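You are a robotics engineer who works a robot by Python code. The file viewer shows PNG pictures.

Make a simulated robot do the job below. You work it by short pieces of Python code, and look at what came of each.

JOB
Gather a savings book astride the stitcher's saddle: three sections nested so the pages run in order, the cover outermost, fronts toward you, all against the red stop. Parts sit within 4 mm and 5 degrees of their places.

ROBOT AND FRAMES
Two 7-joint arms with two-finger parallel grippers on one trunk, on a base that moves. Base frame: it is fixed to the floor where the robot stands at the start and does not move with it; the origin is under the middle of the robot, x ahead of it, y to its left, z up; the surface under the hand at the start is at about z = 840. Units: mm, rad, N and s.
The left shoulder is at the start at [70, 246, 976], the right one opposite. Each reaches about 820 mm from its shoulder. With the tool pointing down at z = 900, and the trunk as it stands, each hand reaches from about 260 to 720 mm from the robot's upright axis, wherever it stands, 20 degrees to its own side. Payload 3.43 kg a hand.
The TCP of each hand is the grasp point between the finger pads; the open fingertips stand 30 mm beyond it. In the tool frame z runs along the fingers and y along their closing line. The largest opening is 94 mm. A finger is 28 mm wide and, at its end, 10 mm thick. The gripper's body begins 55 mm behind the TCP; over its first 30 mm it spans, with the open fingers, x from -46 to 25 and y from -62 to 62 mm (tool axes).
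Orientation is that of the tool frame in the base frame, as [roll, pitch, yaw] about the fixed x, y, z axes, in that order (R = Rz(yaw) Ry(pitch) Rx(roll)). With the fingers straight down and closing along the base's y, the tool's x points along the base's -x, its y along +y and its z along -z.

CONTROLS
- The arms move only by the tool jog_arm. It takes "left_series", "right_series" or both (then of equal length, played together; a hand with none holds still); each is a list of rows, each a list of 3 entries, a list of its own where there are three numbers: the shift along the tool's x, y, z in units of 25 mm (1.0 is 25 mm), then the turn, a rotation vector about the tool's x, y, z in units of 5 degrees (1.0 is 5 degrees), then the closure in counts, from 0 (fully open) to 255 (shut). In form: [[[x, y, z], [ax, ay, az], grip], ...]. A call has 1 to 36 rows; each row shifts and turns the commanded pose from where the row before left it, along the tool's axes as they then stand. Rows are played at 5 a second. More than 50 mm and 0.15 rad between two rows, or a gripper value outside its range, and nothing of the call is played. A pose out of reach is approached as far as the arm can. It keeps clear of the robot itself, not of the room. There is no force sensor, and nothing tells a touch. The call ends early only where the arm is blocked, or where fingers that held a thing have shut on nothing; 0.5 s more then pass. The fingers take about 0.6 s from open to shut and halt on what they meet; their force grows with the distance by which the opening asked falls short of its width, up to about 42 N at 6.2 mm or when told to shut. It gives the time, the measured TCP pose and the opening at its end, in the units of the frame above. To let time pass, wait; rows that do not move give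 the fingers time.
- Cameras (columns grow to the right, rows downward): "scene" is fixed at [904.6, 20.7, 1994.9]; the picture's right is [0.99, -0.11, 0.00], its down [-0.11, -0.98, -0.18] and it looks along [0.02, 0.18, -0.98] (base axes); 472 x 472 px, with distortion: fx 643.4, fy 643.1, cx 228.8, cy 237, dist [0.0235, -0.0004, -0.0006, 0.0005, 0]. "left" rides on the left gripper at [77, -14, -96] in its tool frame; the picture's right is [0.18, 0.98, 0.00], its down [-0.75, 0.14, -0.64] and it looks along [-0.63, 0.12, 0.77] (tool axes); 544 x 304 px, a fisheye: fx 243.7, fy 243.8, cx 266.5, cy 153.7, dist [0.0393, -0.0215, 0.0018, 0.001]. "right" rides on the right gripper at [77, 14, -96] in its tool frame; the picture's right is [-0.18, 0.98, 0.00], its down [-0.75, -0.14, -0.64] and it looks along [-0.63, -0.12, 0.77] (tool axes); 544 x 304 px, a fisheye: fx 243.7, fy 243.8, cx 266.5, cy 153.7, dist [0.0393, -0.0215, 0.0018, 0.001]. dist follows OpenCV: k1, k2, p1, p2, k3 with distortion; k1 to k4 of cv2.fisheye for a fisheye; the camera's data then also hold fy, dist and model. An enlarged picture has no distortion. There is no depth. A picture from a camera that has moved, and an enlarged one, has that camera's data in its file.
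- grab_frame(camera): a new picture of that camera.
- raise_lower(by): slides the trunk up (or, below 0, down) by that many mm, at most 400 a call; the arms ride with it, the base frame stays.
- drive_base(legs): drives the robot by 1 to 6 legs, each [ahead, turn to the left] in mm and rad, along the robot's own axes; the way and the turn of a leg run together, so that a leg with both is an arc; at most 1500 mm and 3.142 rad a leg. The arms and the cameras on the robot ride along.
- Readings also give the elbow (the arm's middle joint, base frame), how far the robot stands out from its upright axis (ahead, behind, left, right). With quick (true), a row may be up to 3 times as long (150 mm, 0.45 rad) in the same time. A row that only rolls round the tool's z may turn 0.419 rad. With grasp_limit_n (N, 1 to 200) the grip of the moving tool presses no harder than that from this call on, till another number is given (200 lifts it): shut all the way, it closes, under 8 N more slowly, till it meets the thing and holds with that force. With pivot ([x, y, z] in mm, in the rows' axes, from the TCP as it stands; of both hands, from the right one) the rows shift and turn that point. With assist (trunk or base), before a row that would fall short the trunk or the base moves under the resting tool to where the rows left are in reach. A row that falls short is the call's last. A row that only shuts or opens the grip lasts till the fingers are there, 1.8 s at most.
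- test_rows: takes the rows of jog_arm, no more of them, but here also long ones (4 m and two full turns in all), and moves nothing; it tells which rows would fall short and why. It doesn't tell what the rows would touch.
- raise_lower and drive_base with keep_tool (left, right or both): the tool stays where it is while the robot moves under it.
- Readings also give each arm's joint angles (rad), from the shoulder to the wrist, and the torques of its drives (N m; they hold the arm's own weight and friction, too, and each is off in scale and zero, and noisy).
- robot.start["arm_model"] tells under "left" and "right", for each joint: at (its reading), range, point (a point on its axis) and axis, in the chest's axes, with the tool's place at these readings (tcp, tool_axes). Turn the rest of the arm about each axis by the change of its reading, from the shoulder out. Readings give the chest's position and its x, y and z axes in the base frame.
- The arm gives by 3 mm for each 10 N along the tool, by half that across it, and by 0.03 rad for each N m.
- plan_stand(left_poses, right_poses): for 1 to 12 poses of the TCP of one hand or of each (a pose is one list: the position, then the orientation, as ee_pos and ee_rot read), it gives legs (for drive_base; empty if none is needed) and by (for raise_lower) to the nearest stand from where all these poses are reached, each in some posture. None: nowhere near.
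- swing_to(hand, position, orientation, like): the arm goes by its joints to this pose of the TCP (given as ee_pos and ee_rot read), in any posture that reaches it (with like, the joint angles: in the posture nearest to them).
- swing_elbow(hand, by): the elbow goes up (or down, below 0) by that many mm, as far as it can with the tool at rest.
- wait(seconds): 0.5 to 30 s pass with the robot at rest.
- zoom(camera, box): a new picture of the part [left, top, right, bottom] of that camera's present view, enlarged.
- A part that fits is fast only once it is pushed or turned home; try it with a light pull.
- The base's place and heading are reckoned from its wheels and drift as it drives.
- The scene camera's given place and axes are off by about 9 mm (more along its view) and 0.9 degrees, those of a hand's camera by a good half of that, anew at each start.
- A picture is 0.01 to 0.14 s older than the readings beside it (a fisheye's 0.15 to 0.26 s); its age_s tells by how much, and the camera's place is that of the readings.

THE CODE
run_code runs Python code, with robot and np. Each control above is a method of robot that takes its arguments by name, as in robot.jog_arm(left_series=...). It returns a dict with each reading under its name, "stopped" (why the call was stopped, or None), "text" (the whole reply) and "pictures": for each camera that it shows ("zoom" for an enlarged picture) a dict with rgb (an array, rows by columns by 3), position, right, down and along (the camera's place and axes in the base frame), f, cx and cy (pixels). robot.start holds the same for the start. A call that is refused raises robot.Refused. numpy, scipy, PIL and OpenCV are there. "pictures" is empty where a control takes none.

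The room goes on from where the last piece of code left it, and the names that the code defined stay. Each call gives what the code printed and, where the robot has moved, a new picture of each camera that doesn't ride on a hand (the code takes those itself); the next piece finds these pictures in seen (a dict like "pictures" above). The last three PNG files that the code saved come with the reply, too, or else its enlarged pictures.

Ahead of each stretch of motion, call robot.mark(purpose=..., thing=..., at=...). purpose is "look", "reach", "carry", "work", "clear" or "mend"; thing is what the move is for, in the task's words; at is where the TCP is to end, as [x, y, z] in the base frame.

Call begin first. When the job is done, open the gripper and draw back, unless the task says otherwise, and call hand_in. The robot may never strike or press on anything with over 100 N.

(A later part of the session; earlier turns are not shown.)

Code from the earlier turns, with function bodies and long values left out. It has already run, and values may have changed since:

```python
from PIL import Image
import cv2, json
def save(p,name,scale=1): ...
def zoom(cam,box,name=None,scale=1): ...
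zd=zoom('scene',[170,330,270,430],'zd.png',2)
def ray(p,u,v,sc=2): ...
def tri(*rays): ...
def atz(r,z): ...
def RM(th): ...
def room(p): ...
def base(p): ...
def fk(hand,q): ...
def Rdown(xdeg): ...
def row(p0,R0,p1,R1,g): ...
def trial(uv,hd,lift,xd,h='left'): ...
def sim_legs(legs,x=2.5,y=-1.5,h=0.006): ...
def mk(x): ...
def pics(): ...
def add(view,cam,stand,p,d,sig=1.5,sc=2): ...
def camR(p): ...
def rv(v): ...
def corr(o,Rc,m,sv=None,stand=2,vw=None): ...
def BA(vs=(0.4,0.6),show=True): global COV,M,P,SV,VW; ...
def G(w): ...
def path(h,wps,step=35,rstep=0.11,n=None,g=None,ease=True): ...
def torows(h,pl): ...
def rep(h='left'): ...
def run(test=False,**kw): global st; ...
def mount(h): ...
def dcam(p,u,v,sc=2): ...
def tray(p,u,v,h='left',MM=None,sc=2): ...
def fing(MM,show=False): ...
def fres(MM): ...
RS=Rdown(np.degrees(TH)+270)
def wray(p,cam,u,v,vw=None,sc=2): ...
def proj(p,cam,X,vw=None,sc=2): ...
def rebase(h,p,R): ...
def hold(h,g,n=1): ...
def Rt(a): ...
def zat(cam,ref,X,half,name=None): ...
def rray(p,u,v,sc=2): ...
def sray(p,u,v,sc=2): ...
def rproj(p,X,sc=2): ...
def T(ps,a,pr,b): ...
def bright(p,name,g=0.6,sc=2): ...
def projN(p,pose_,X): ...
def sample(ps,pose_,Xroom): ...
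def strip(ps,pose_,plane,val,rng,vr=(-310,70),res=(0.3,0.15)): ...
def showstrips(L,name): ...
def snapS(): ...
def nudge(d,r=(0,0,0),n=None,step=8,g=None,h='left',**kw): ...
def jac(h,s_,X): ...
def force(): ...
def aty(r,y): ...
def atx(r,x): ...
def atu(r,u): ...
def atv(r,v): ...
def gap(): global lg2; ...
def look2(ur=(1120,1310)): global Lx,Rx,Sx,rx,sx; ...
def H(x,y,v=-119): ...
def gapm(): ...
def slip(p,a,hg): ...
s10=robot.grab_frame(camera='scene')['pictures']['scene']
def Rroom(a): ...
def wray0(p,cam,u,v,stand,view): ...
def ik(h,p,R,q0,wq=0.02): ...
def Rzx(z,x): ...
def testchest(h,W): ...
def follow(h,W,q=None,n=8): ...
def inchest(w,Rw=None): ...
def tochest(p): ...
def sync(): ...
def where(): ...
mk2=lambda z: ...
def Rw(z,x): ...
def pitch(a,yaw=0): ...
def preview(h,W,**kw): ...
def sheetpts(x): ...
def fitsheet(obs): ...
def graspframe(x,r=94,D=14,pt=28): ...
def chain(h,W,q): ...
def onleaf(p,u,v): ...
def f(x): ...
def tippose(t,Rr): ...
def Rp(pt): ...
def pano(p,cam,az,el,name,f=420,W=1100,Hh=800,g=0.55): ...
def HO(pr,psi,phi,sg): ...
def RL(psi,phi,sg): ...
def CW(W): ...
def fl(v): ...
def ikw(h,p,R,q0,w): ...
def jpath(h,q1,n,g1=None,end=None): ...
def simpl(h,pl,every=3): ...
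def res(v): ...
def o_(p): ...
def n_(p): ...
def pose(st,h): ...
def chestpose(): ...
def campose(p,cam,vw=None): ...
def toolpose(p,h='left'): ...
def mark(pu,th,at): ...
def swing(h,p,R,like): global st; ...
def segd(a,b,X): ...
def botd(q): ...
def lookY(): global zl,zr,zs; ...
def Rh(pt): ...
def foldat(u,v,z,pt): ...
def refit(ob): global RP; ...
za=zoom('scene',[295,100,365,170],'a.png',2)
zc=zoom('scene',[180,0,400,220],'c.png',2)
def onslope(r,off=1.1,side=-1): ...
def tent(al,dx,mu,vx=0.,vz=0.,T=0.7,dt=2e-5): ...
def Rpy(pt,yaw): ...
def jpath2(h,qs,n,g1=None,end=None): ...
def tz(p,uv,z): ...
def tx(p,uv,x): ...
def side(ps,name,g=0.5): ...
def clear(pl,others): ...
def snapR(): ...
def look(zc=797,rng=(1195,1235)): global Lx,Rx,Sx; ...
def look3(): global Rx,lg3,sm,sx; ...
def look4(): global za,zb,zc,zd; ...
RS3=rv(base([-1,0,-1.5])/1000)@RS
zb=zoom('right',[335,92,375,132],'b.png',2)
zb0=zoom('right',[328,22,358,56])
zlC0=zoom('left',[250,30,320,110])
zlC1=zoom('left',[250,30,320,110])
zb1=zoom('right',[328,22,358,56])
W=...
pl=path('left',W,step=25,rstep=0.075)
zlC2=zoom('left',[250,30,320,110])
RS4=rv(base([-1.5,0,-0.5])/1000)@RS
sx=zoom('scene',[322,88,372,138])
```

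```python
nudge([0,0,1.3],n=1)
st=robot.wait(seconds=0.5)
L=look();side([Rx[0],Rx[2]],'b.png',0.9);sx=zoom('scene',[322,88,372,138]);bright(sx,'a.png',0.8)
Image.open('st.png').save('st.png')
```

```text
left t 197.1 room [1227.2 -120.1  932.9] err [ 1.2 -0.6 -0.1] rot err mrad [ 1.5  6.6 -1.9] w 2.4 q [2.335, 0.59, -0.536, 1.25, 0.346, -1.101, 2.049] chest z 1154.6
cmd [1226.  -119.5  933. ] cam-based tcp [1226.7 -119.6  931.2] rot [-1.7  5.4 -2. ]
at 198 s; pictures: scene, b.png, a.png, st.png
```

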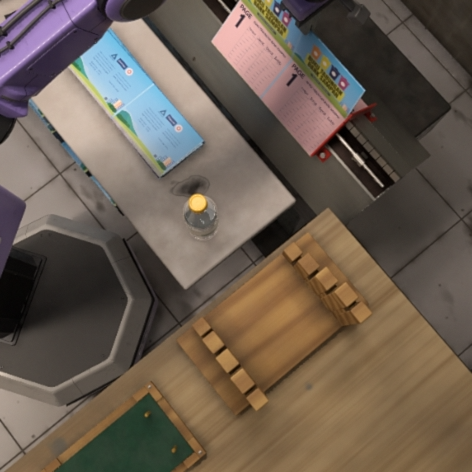

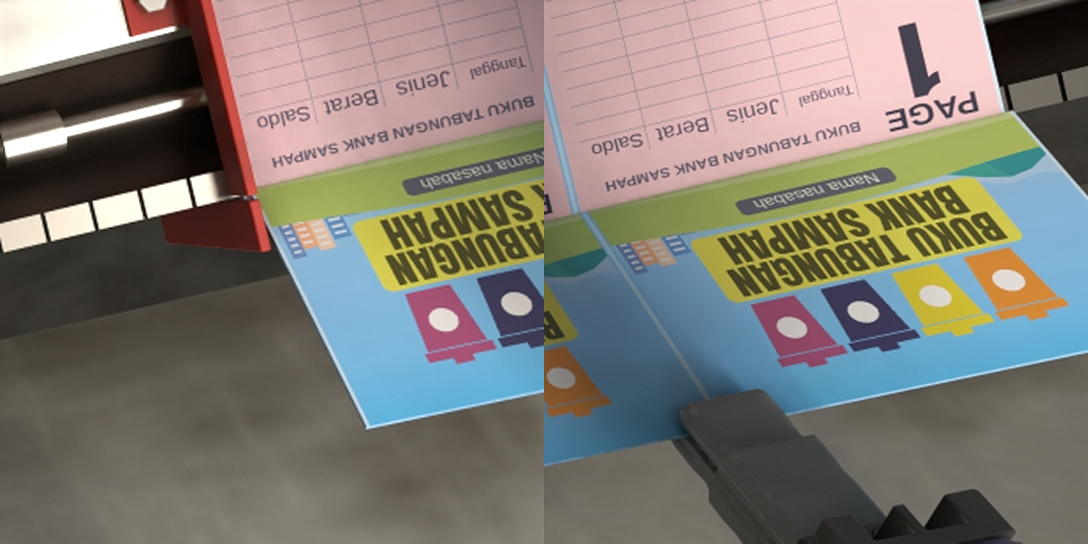

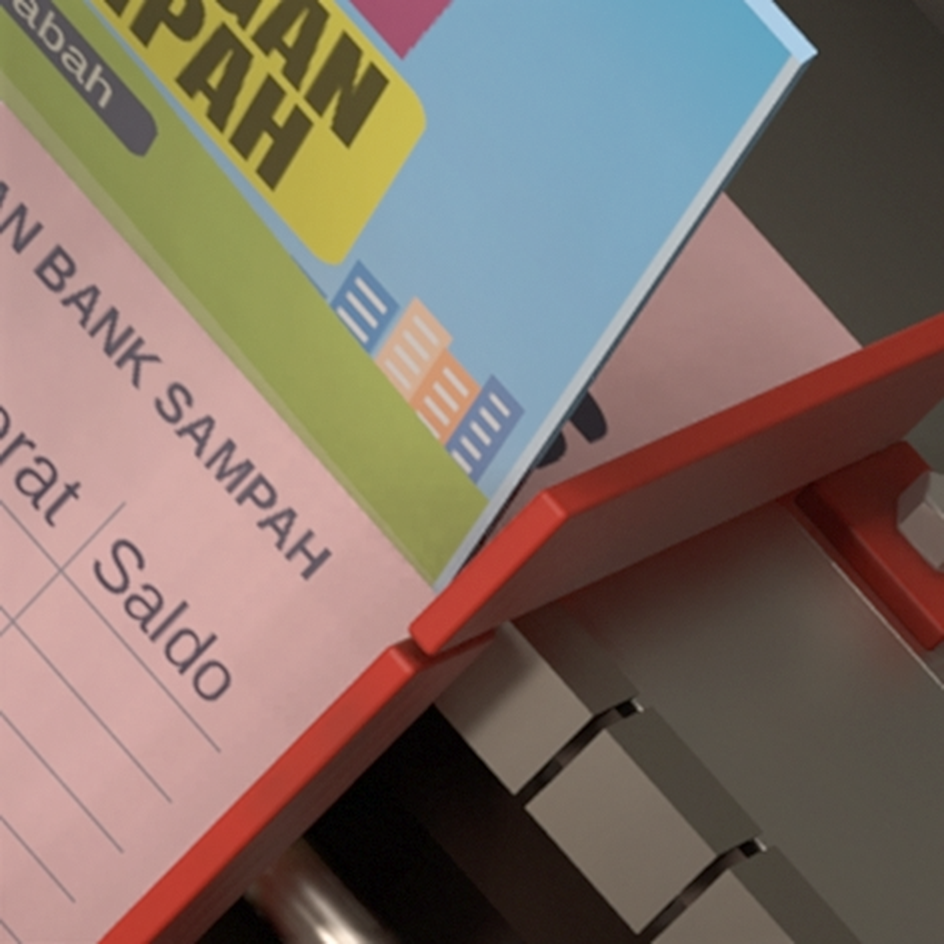

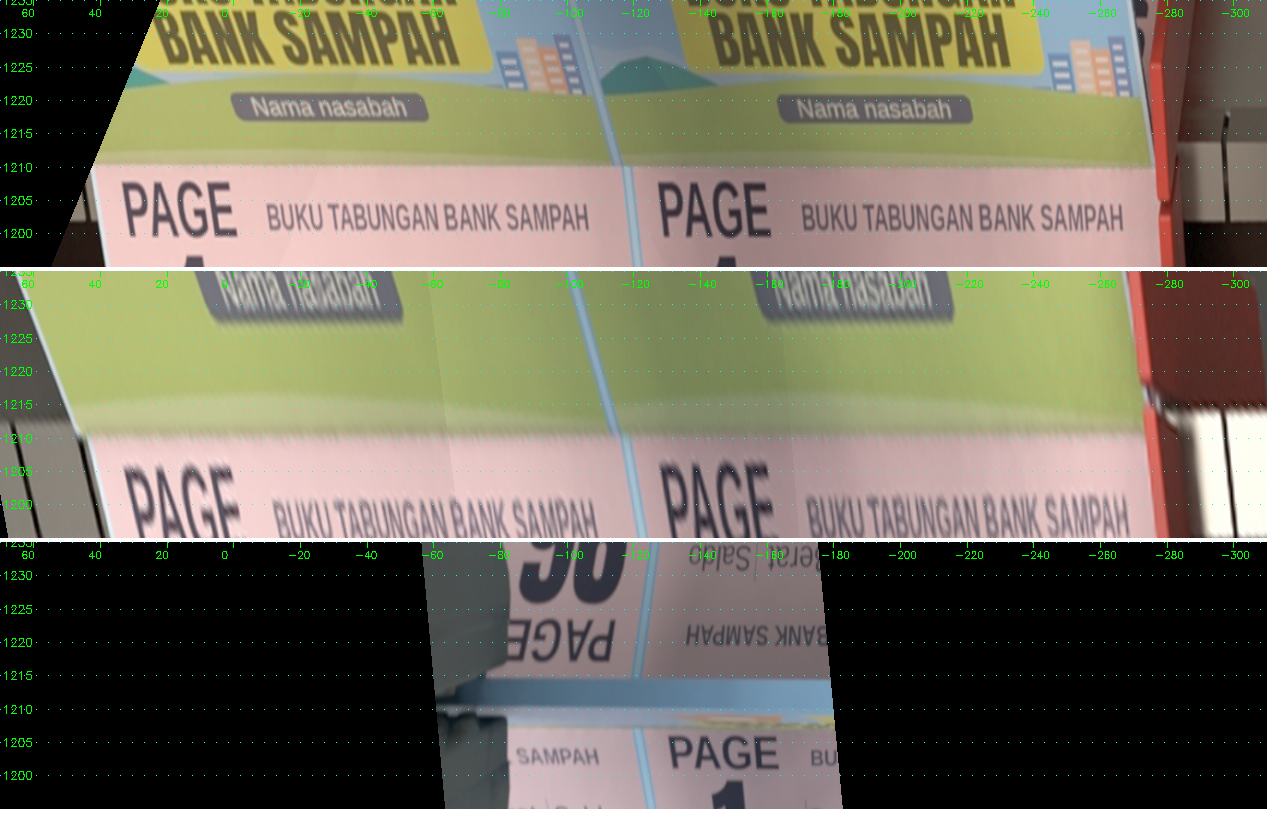

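```python
nudge([0,0,1.1],n=1)
st=robot.wait(seconds=0.5)
L=look();side([Rx[0],Rx[2]],'b.png',0.9);sx=zoom('scene',[322,88,372,138]);bright(sx,'a.png',0.8)
Image.open('st.png').save('st.png')
```

```text
left t 198.5 room [1226.3 -119.5  934.9] err [ 0.3 -0.   0.8] rot err mrad [ 1.5  6.6 -1.9] w 2.2 q [2.346, 0.586, -0.543, 1.257, 0.346, -1.103, 2.049] chest z 1154.6
cmd [1226.  -119.5  934.1] cam-based tcp [1226.4 -119.9  934.8] rot [-0.4  5.1 -2.4]
at 199 s; pictures: scene, b.png, a.png, st.png
```

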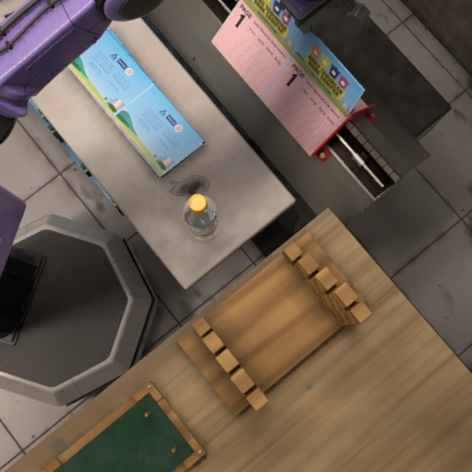

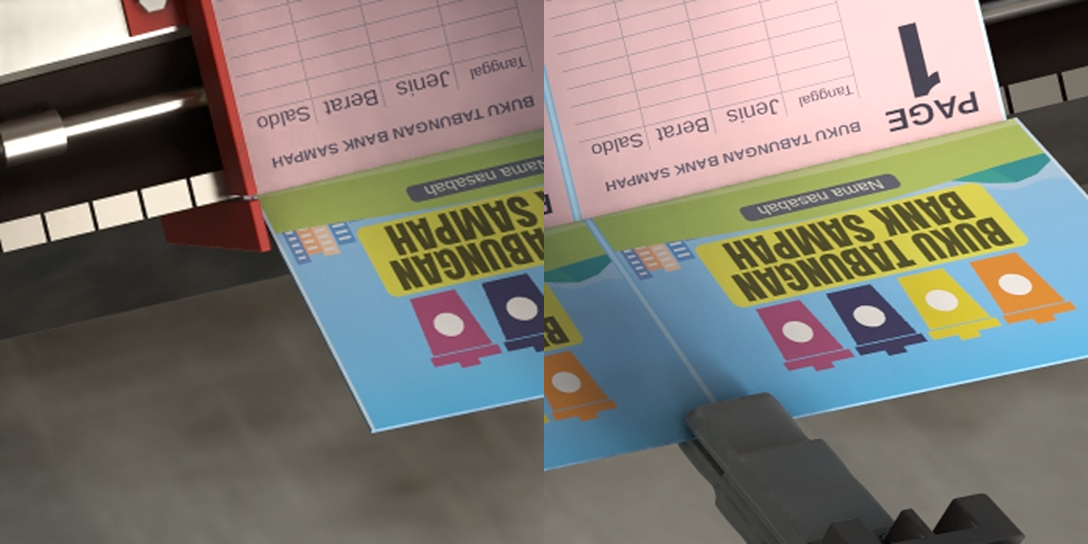

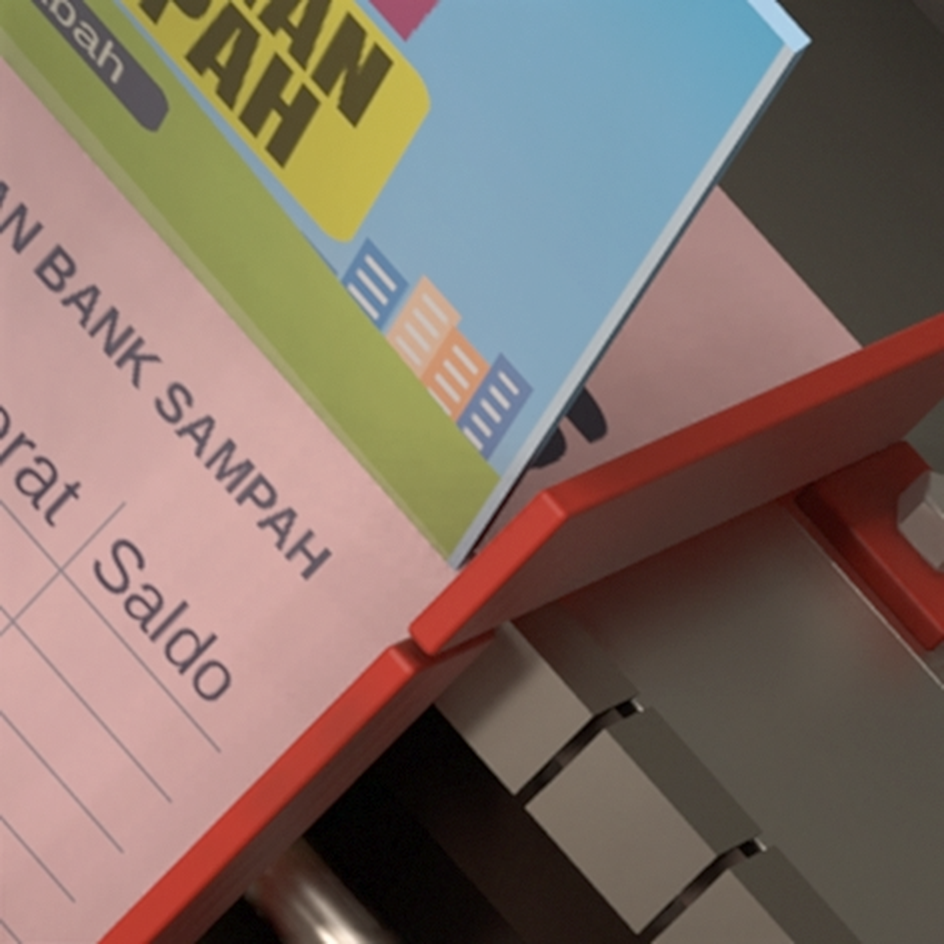

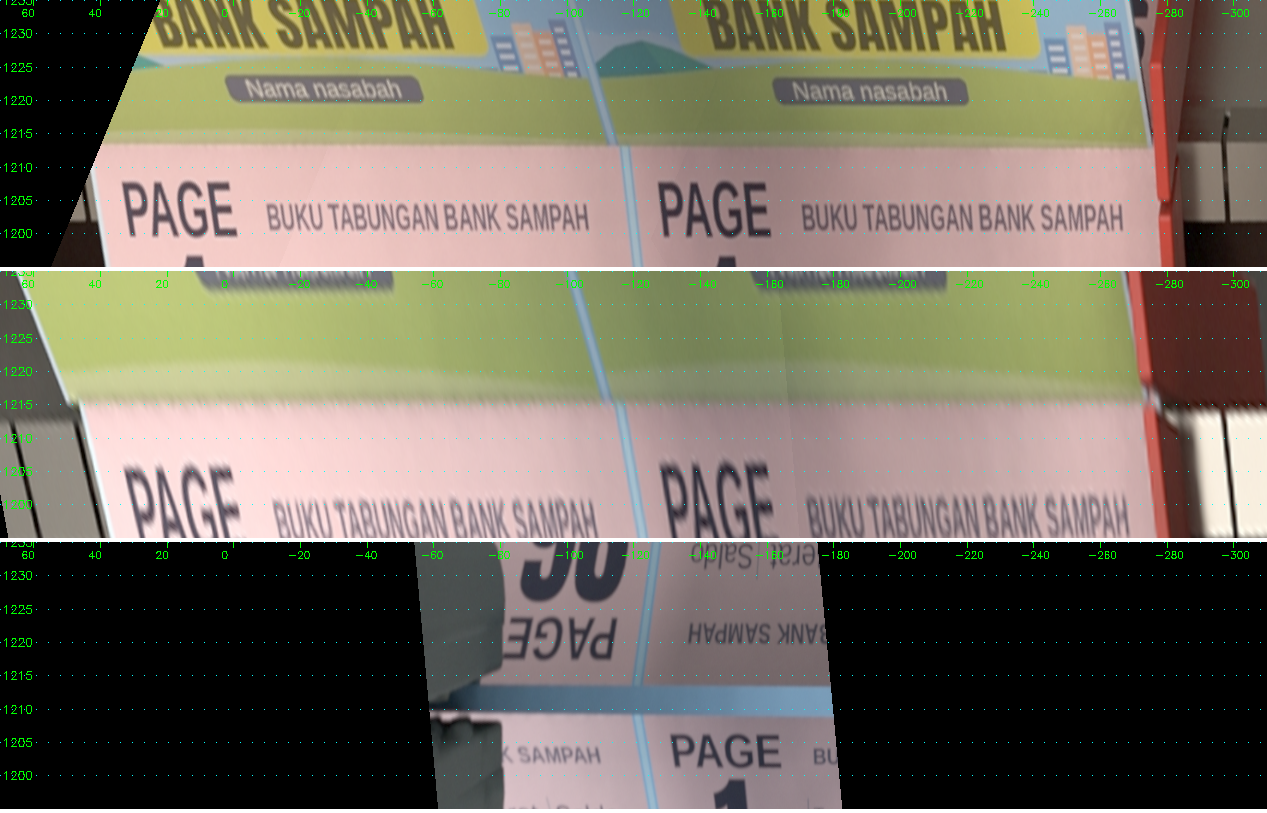

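```python
mark('mend','blue cover: leaves did not part; bring it upright for a second sweep',base([1208,-119.5,934.1]))
nudge([-18,0,0],step=6)
st=robot.wait(seconds=0.5)
L=look();zlC3=zoom('left',[250,30,320,110]);side([zlC2,zlC3],'b.png');sx=zoom('scene',[322,88,372,138]);bright(sx,'a.png',0.8)
Image.open('st.png').save('st.png')
```

```text
left t 200.3 room [1207.  -119.3  936.5] err [-1.   0.2  2.4] rot err mrad [-0.5  3.6 -2.9] w 2.0 q [2.4, 0.548, -0.567, 1.365, 0.332, -1.042, 2.033] chest z 1154.6
cmd [1208.  -119.5  934.1] cam-based tcp [1209.  -119.   934.6] rot [ 0.1  3.6 -1.4]
at 201 s; pictures: scene, b.png, a.png, st.png
```

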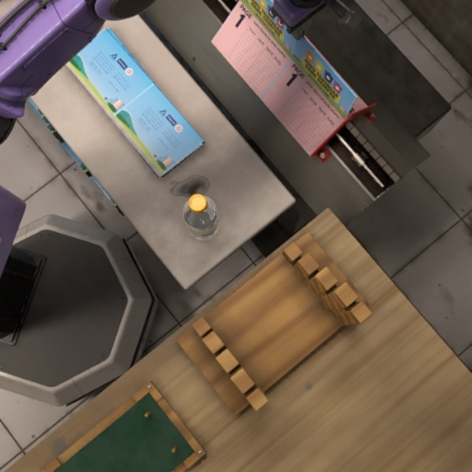

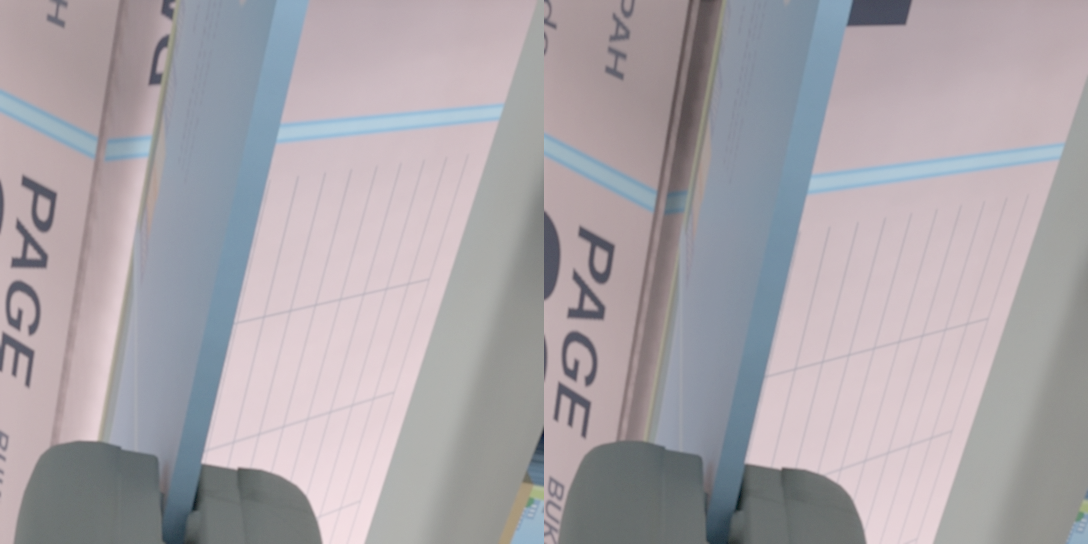

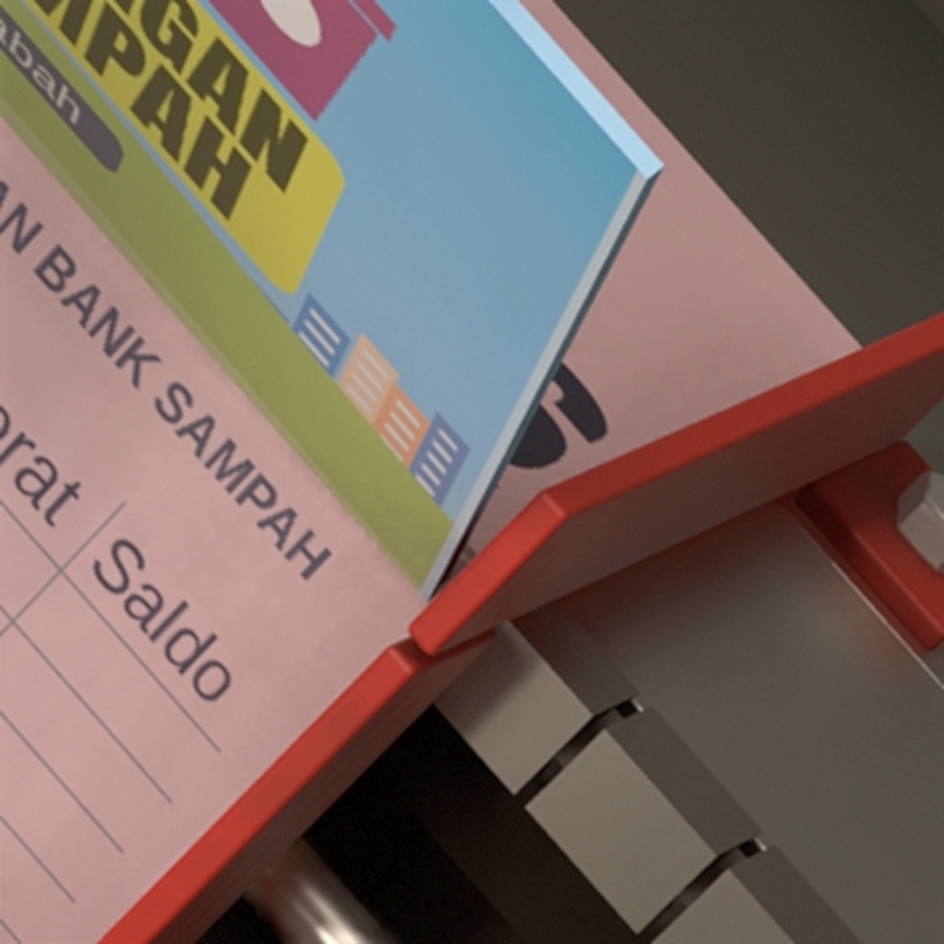

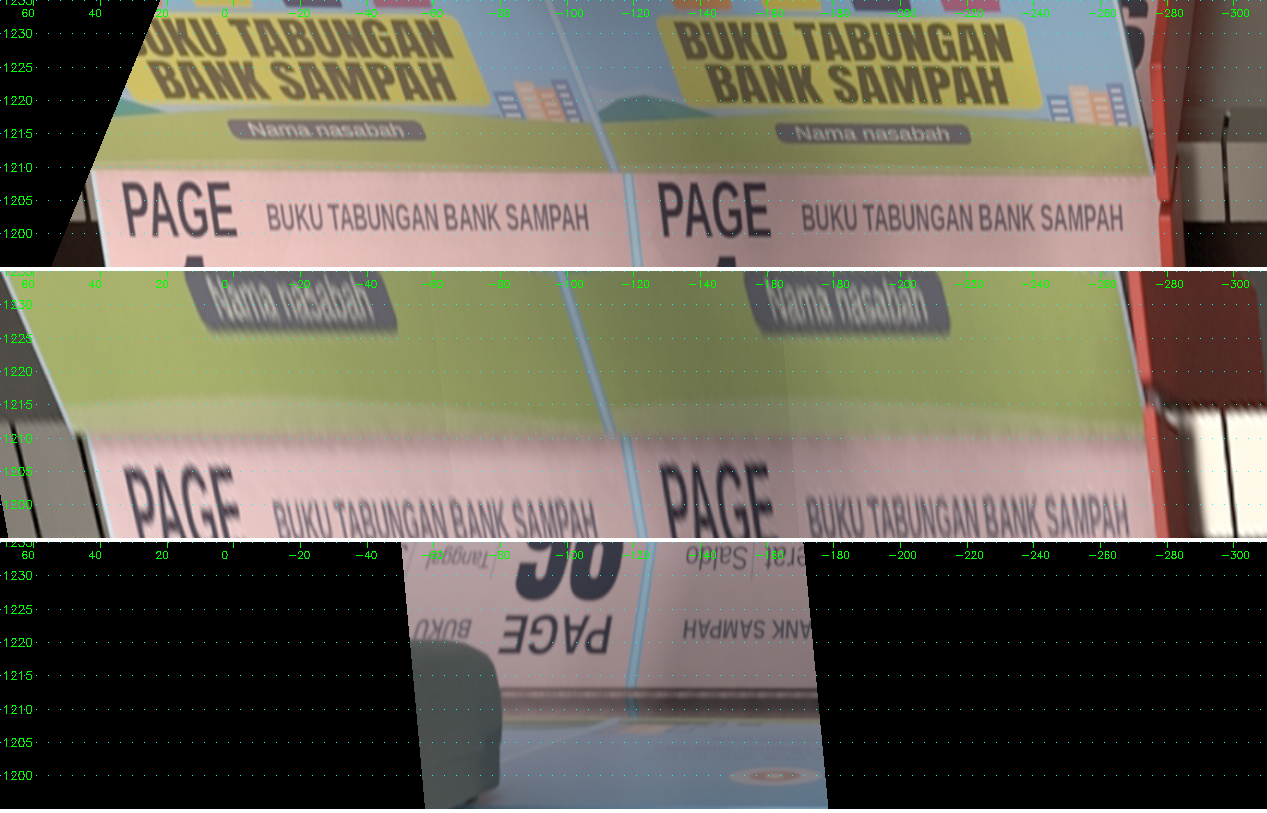

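```python
mark('work','blue cover: catch the front leaf on the ridge to open it',base([1225,-119.8,933]))
run(left=path('left',[(base([1216,-119.6,933.9]),RS4),(base([1225,-119.8,933.0]),RS4)],step=4))
st=robot.wait(seconds=0.5)
L=look();side([Rx[0],Rx[2]],'b.png',0.9);sx=zoom('scene',[322,88,372,138]);bright(sx,'a.png',0.8)
Image.open('st.png').save('st.png')
```

```text
left t 202.4 room [1224.7 -119.7  933.7] err [-0.3  0.1  0.7] rot err mrad [ 1.5  7.6 -2.9] w 2.3 q [2.346, 0.585, -0.545, 1.26, 0.349, -1.101, 2.046] chest z 1154.6
cmd [1225.  -119.8  933. ] cam-based tcp [1226.5 -118.9  933.4] rot [-1.6  5.6 -4.4]
at 203 s; pictures: scene, b.png, a.png, st.png
```

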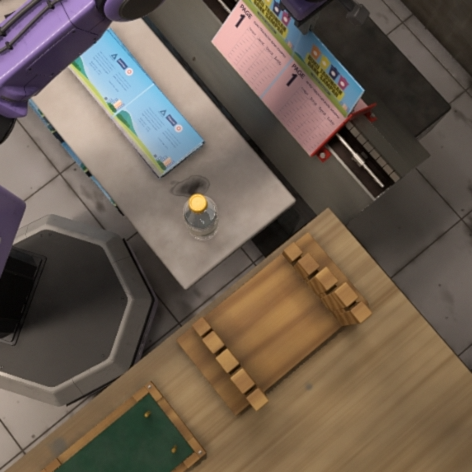

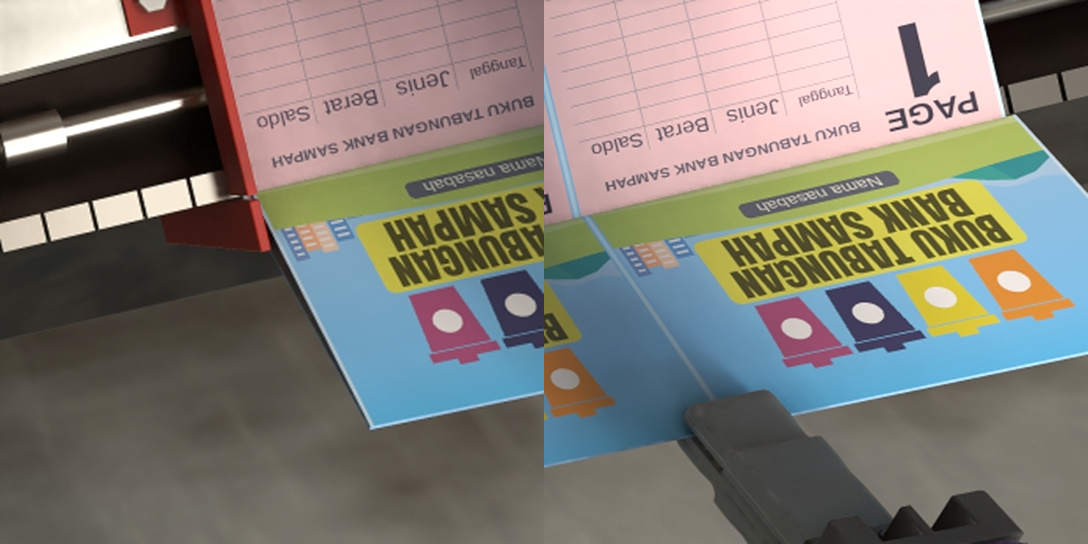

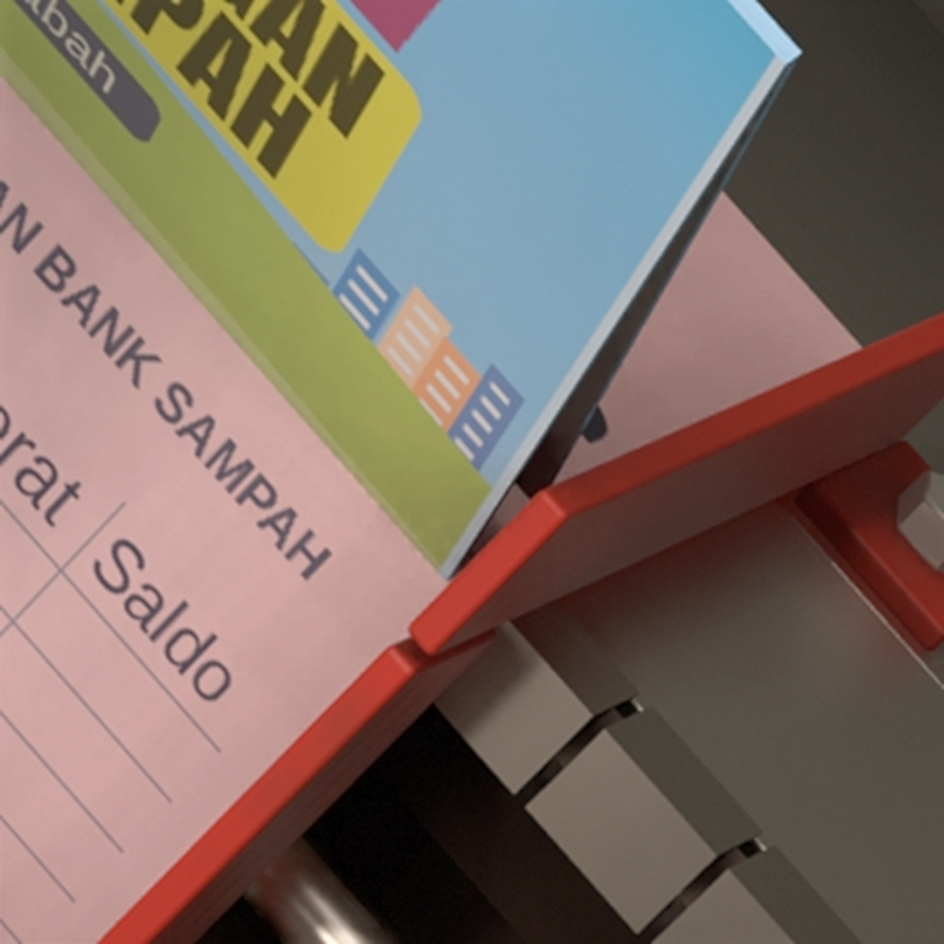

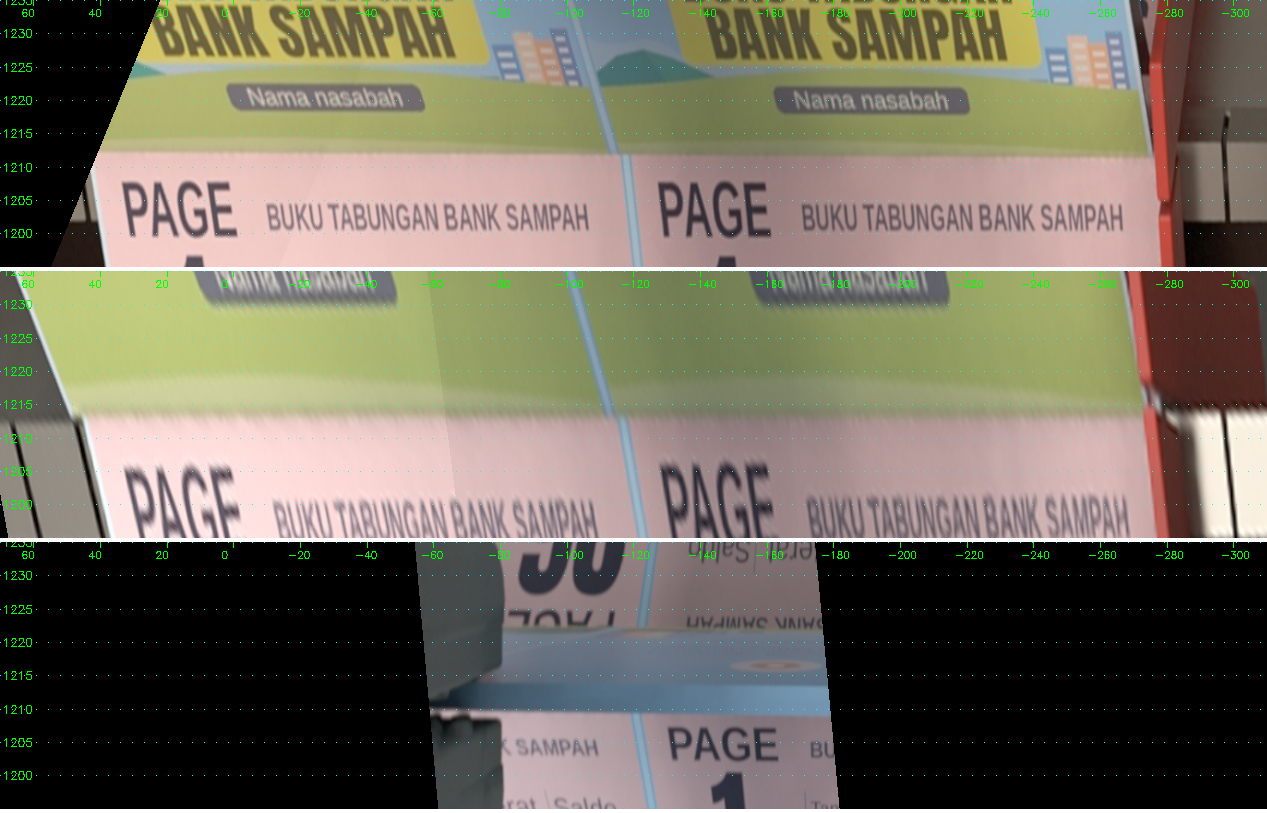

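```python
mark('carry','blue cover onto the saddle',base([1211.8,-123,901.5]))
run(left=path('left',[(base([1223.3,-120.3,927]),RS4),(base([1215.3,-121.6,919]),RS4),(base([1212.1,-122.7,910.5]),RS4),(base([1211.8,-123,901.5]),RS4)],step=4.5))
st=robot.wait(seconds=0.5)
look3()
```

```text
left t 205.6 room [1212.1 -122.3  903.8] err [0.3 0.7 2.3] rot err mrad [-1.5 -1.6 -2.9] w 4.2 q [2.314, 0.592, -0.513, 1.326, 0.304, -0.983, 2.026] chest z 1155.1
at 206 s; pictures: scene, a.png, b.png, c.png
```

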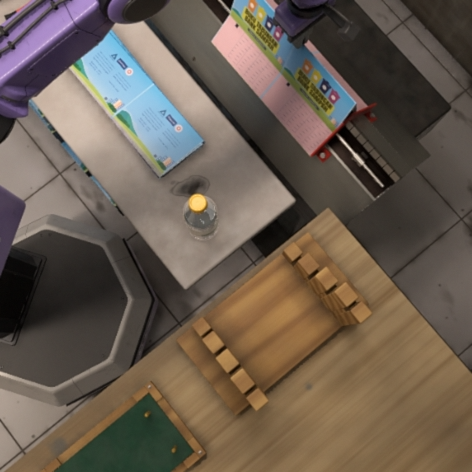

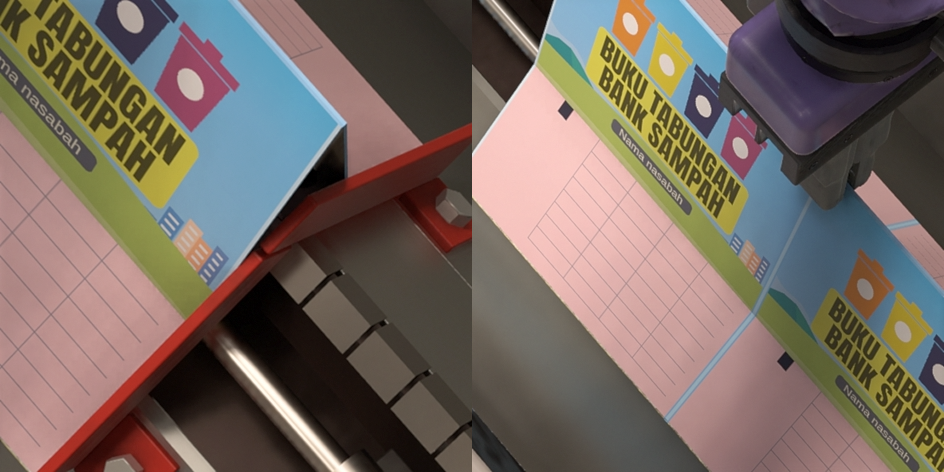

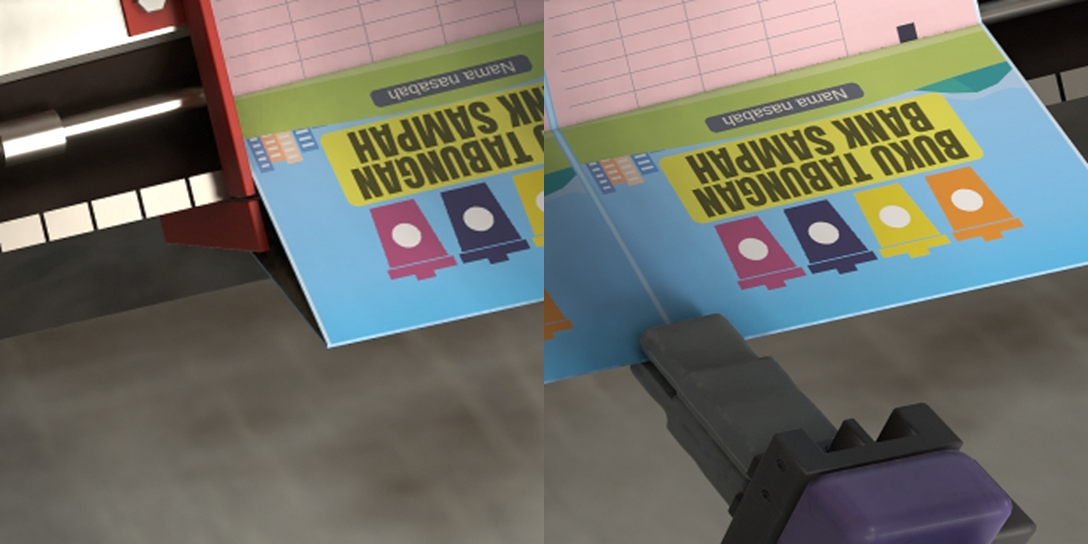

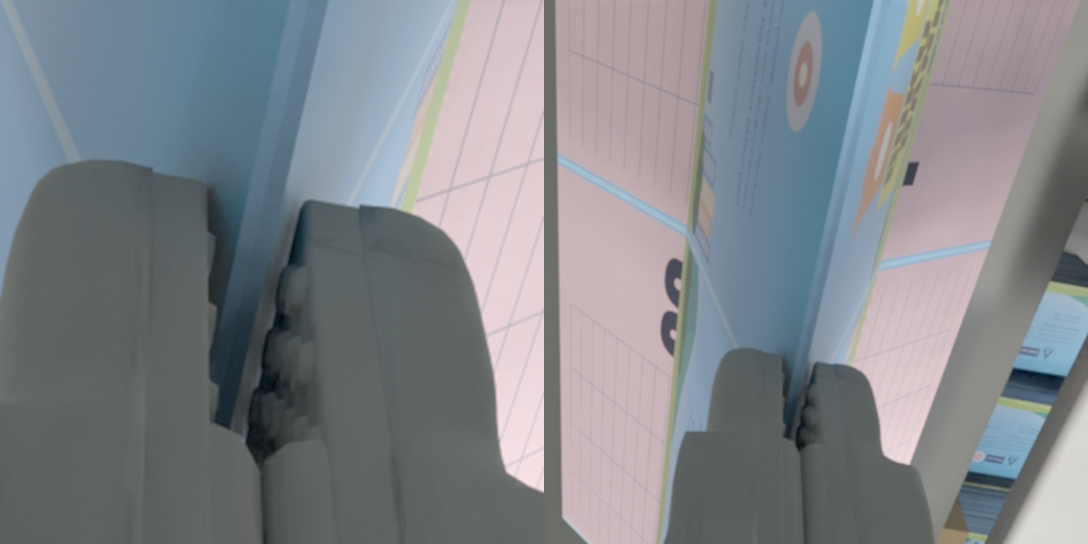

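```python
mark('clear','blue cover',base([1120,-150,1040]))
run(left=hold('left',G(18),1))
st=robot.wait(seconds=0.5)
look4();zl=zoom('left',[150,0,400,150]);bright(zl,'c.png',0.7);BS=(za,zb,zc,zd)
```

```text
left t 207.0 room [1211.4 -124.2  902.9] err [-0.4 -1.2  1.4] rot err mrad [-1.5 -1.6 -2.9] w 18.4 q [2.313, 0.592, -0.511, 1.325, 0.305, -0.981, 2.026] chest z 1155.1
at 208 s; pictures: scene, a.png, b.png, c.png
```

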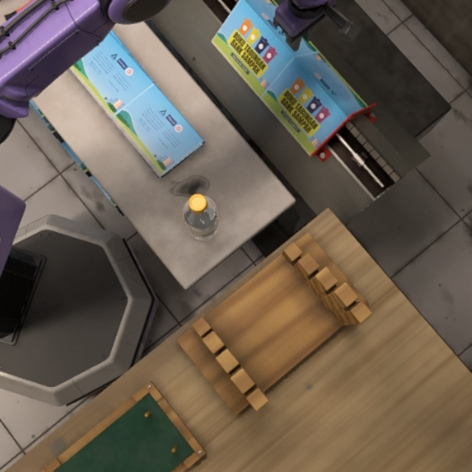

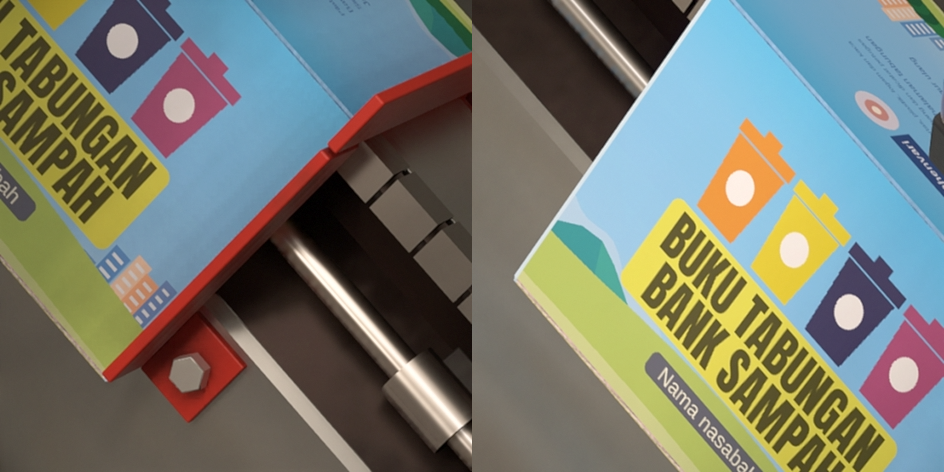

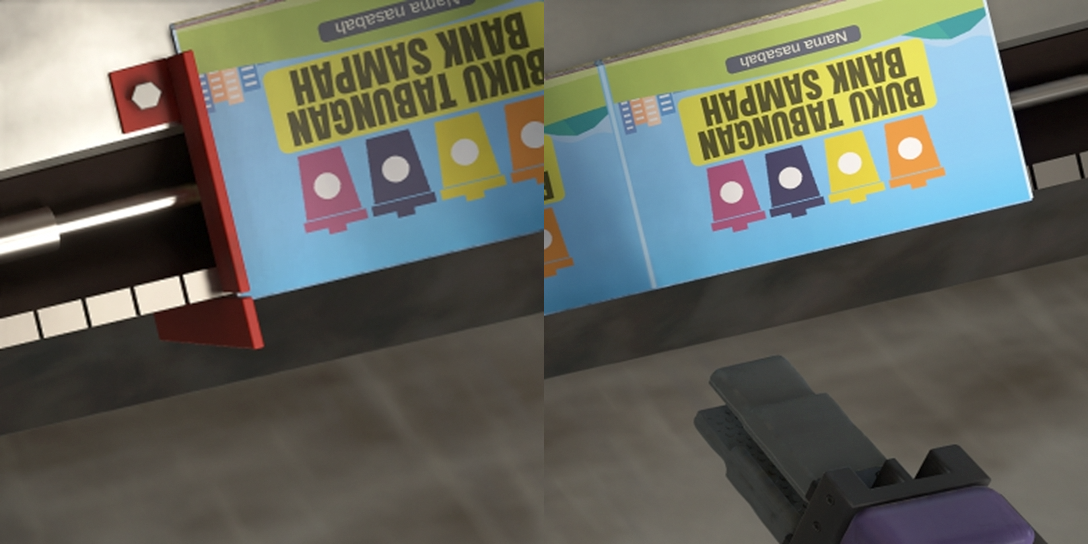

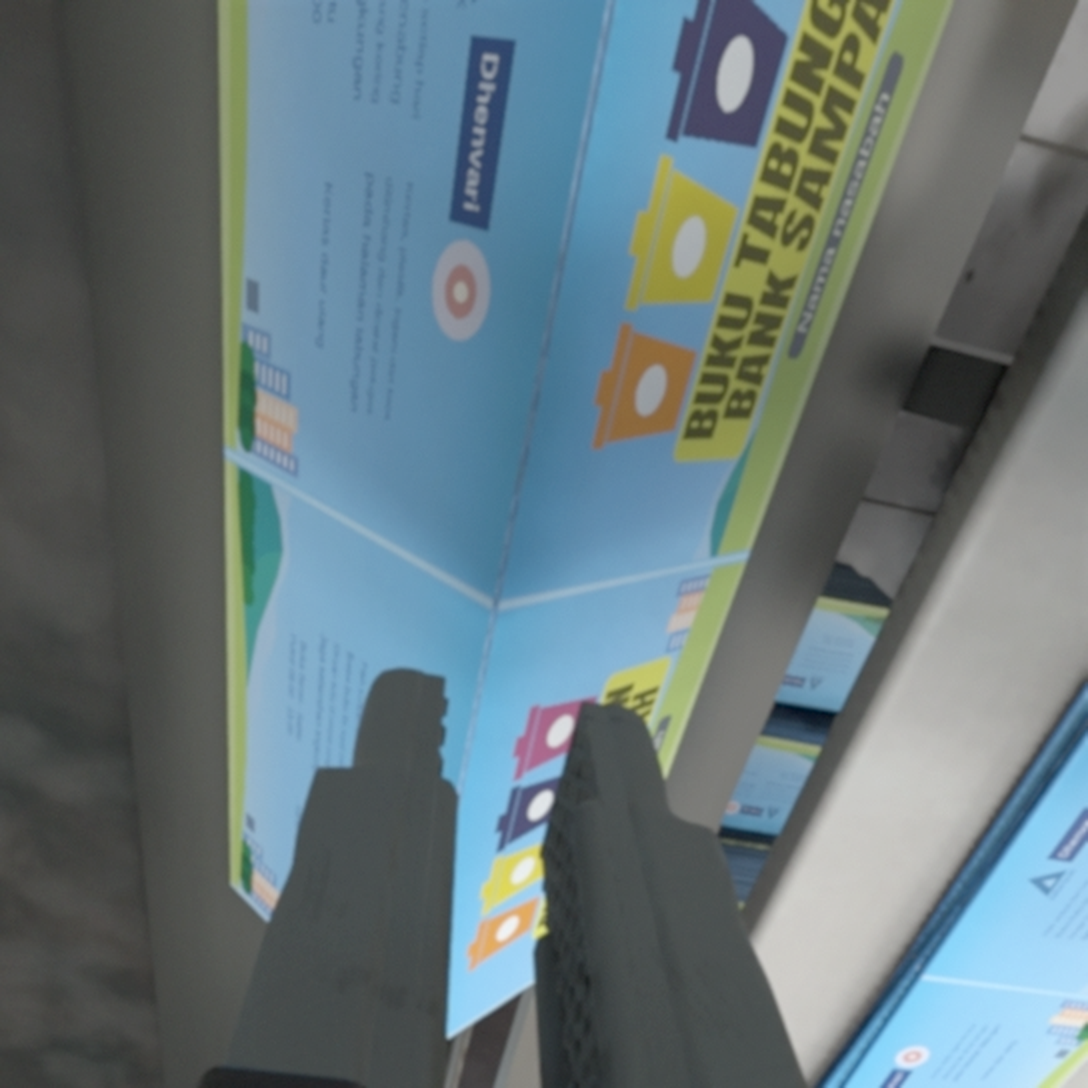

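```python
z1_=zoom('right',[382,113,394,125]);z2_=zoom('right',[450,99,462,111]);z3_=zoom('scene',[205,34,219,48]);z4_=zoom('scene',[304,149,318,163])
side([z1_,z2_],'a.png',0.9);side([z3_,z4_],'b.png',0.9)
print('cover right corner',onslope(rray(zb,175,30,1),4.4),'left corner',onslope(sray(zc,516-472,274,1),4.4))
print('innermost right',onslope(rray(zb,171,24,1),1.1),'left',onslope(sray(zc,514-472,280,1),1.1))
print('fold',room(atz(sray(za,345,111,1),802.5)),room(atz(sray(za,250,3,1),802.5)),room(atz(sray(zc,735-472,5,1),802.5)),'fold height by right cam',atu(rray(zd,1031-544,199,1),1213.7),atu(rray(zb,260,296,1),1213.7))
```

```text
cover right corner [1132.4 -279.   721.9] left corner [1133.5   41.5  723.1]
innermost right [1132.7 -278.9  717.5] left [1133.2   42.4  718.1]
fold [1213.4 -274.   802.5] [1213.6 -232.5  802.5] [1213.4   34.2  802.5] fold height by right cam [1213.7   43.4  800.9] [1213.7 -270.8  801.9]
at 208 s; pictures: a.png, b.png
```

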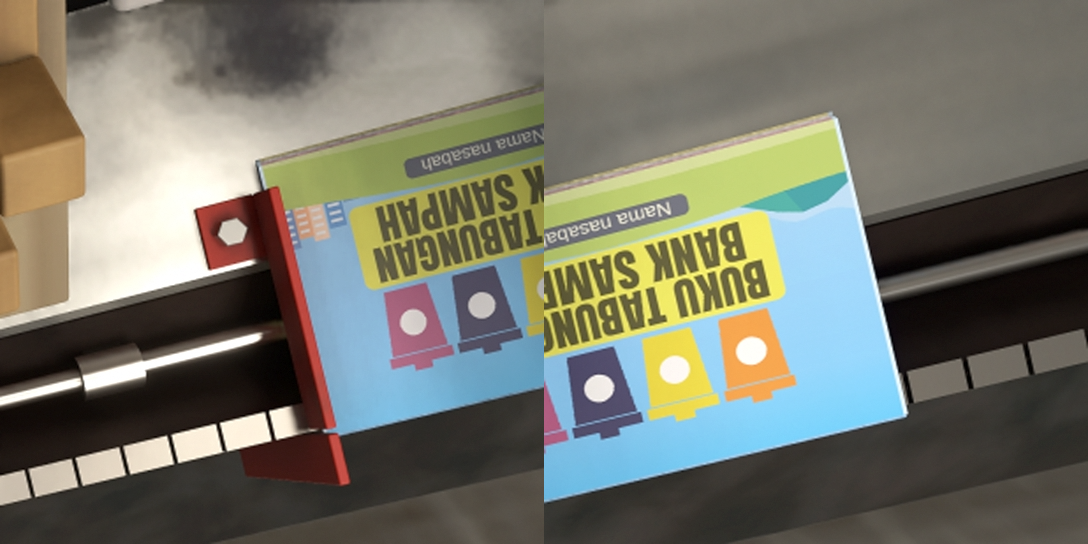

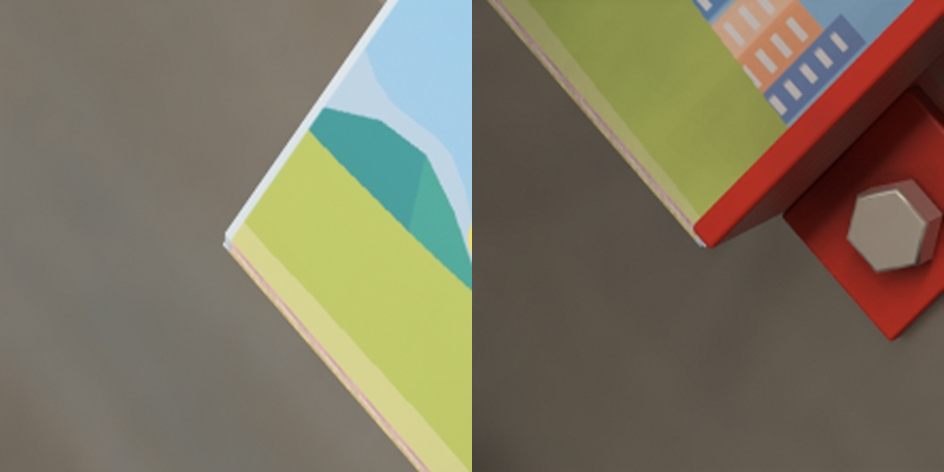

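```python
mark('clear','gathered savings book',base([1095,-215,1050]))
run(left=path('left',[(base([1190,-140,985]),Rt(88)),(base([1095,-215,1050]),Rt(75))],step=35,g=0))
st=robot.wait(seconds=1.0)
look4();sF=robot.grab_frame(camera='scene')['pictures']['scene'];side([s10,sF],'c.png',0.9)
print([float(np.abs(cv2.GaussianBlur(a_['rgb'],(5,5),0).astype(int)-cv2.GaussianBlur(b_['rgb'],(5,5),0)).mean().round(1)) for a_,b_ in zip(BS,(za,zb,zc,zd))],st['left_width'],st['right_width'])
side([robot.start['pictures']['scene'],sF],'c.png',0.9)
```

```text
left t 209.8 room [1095.  -215.4 1050.7] err [ 0.  -0.4  0.7] rot err mrad [ 0.8 -5.   4.4] w 94.0 q [2.738, 0.199, -0.466, 1.717, 0.325, -1.14, 2.098] chest z 1156.0
[10.2, 10.0, 52.5, 13.2] 94.0 40.0
at 211 s; pictures: scene, a.png, b.png, c.png
```

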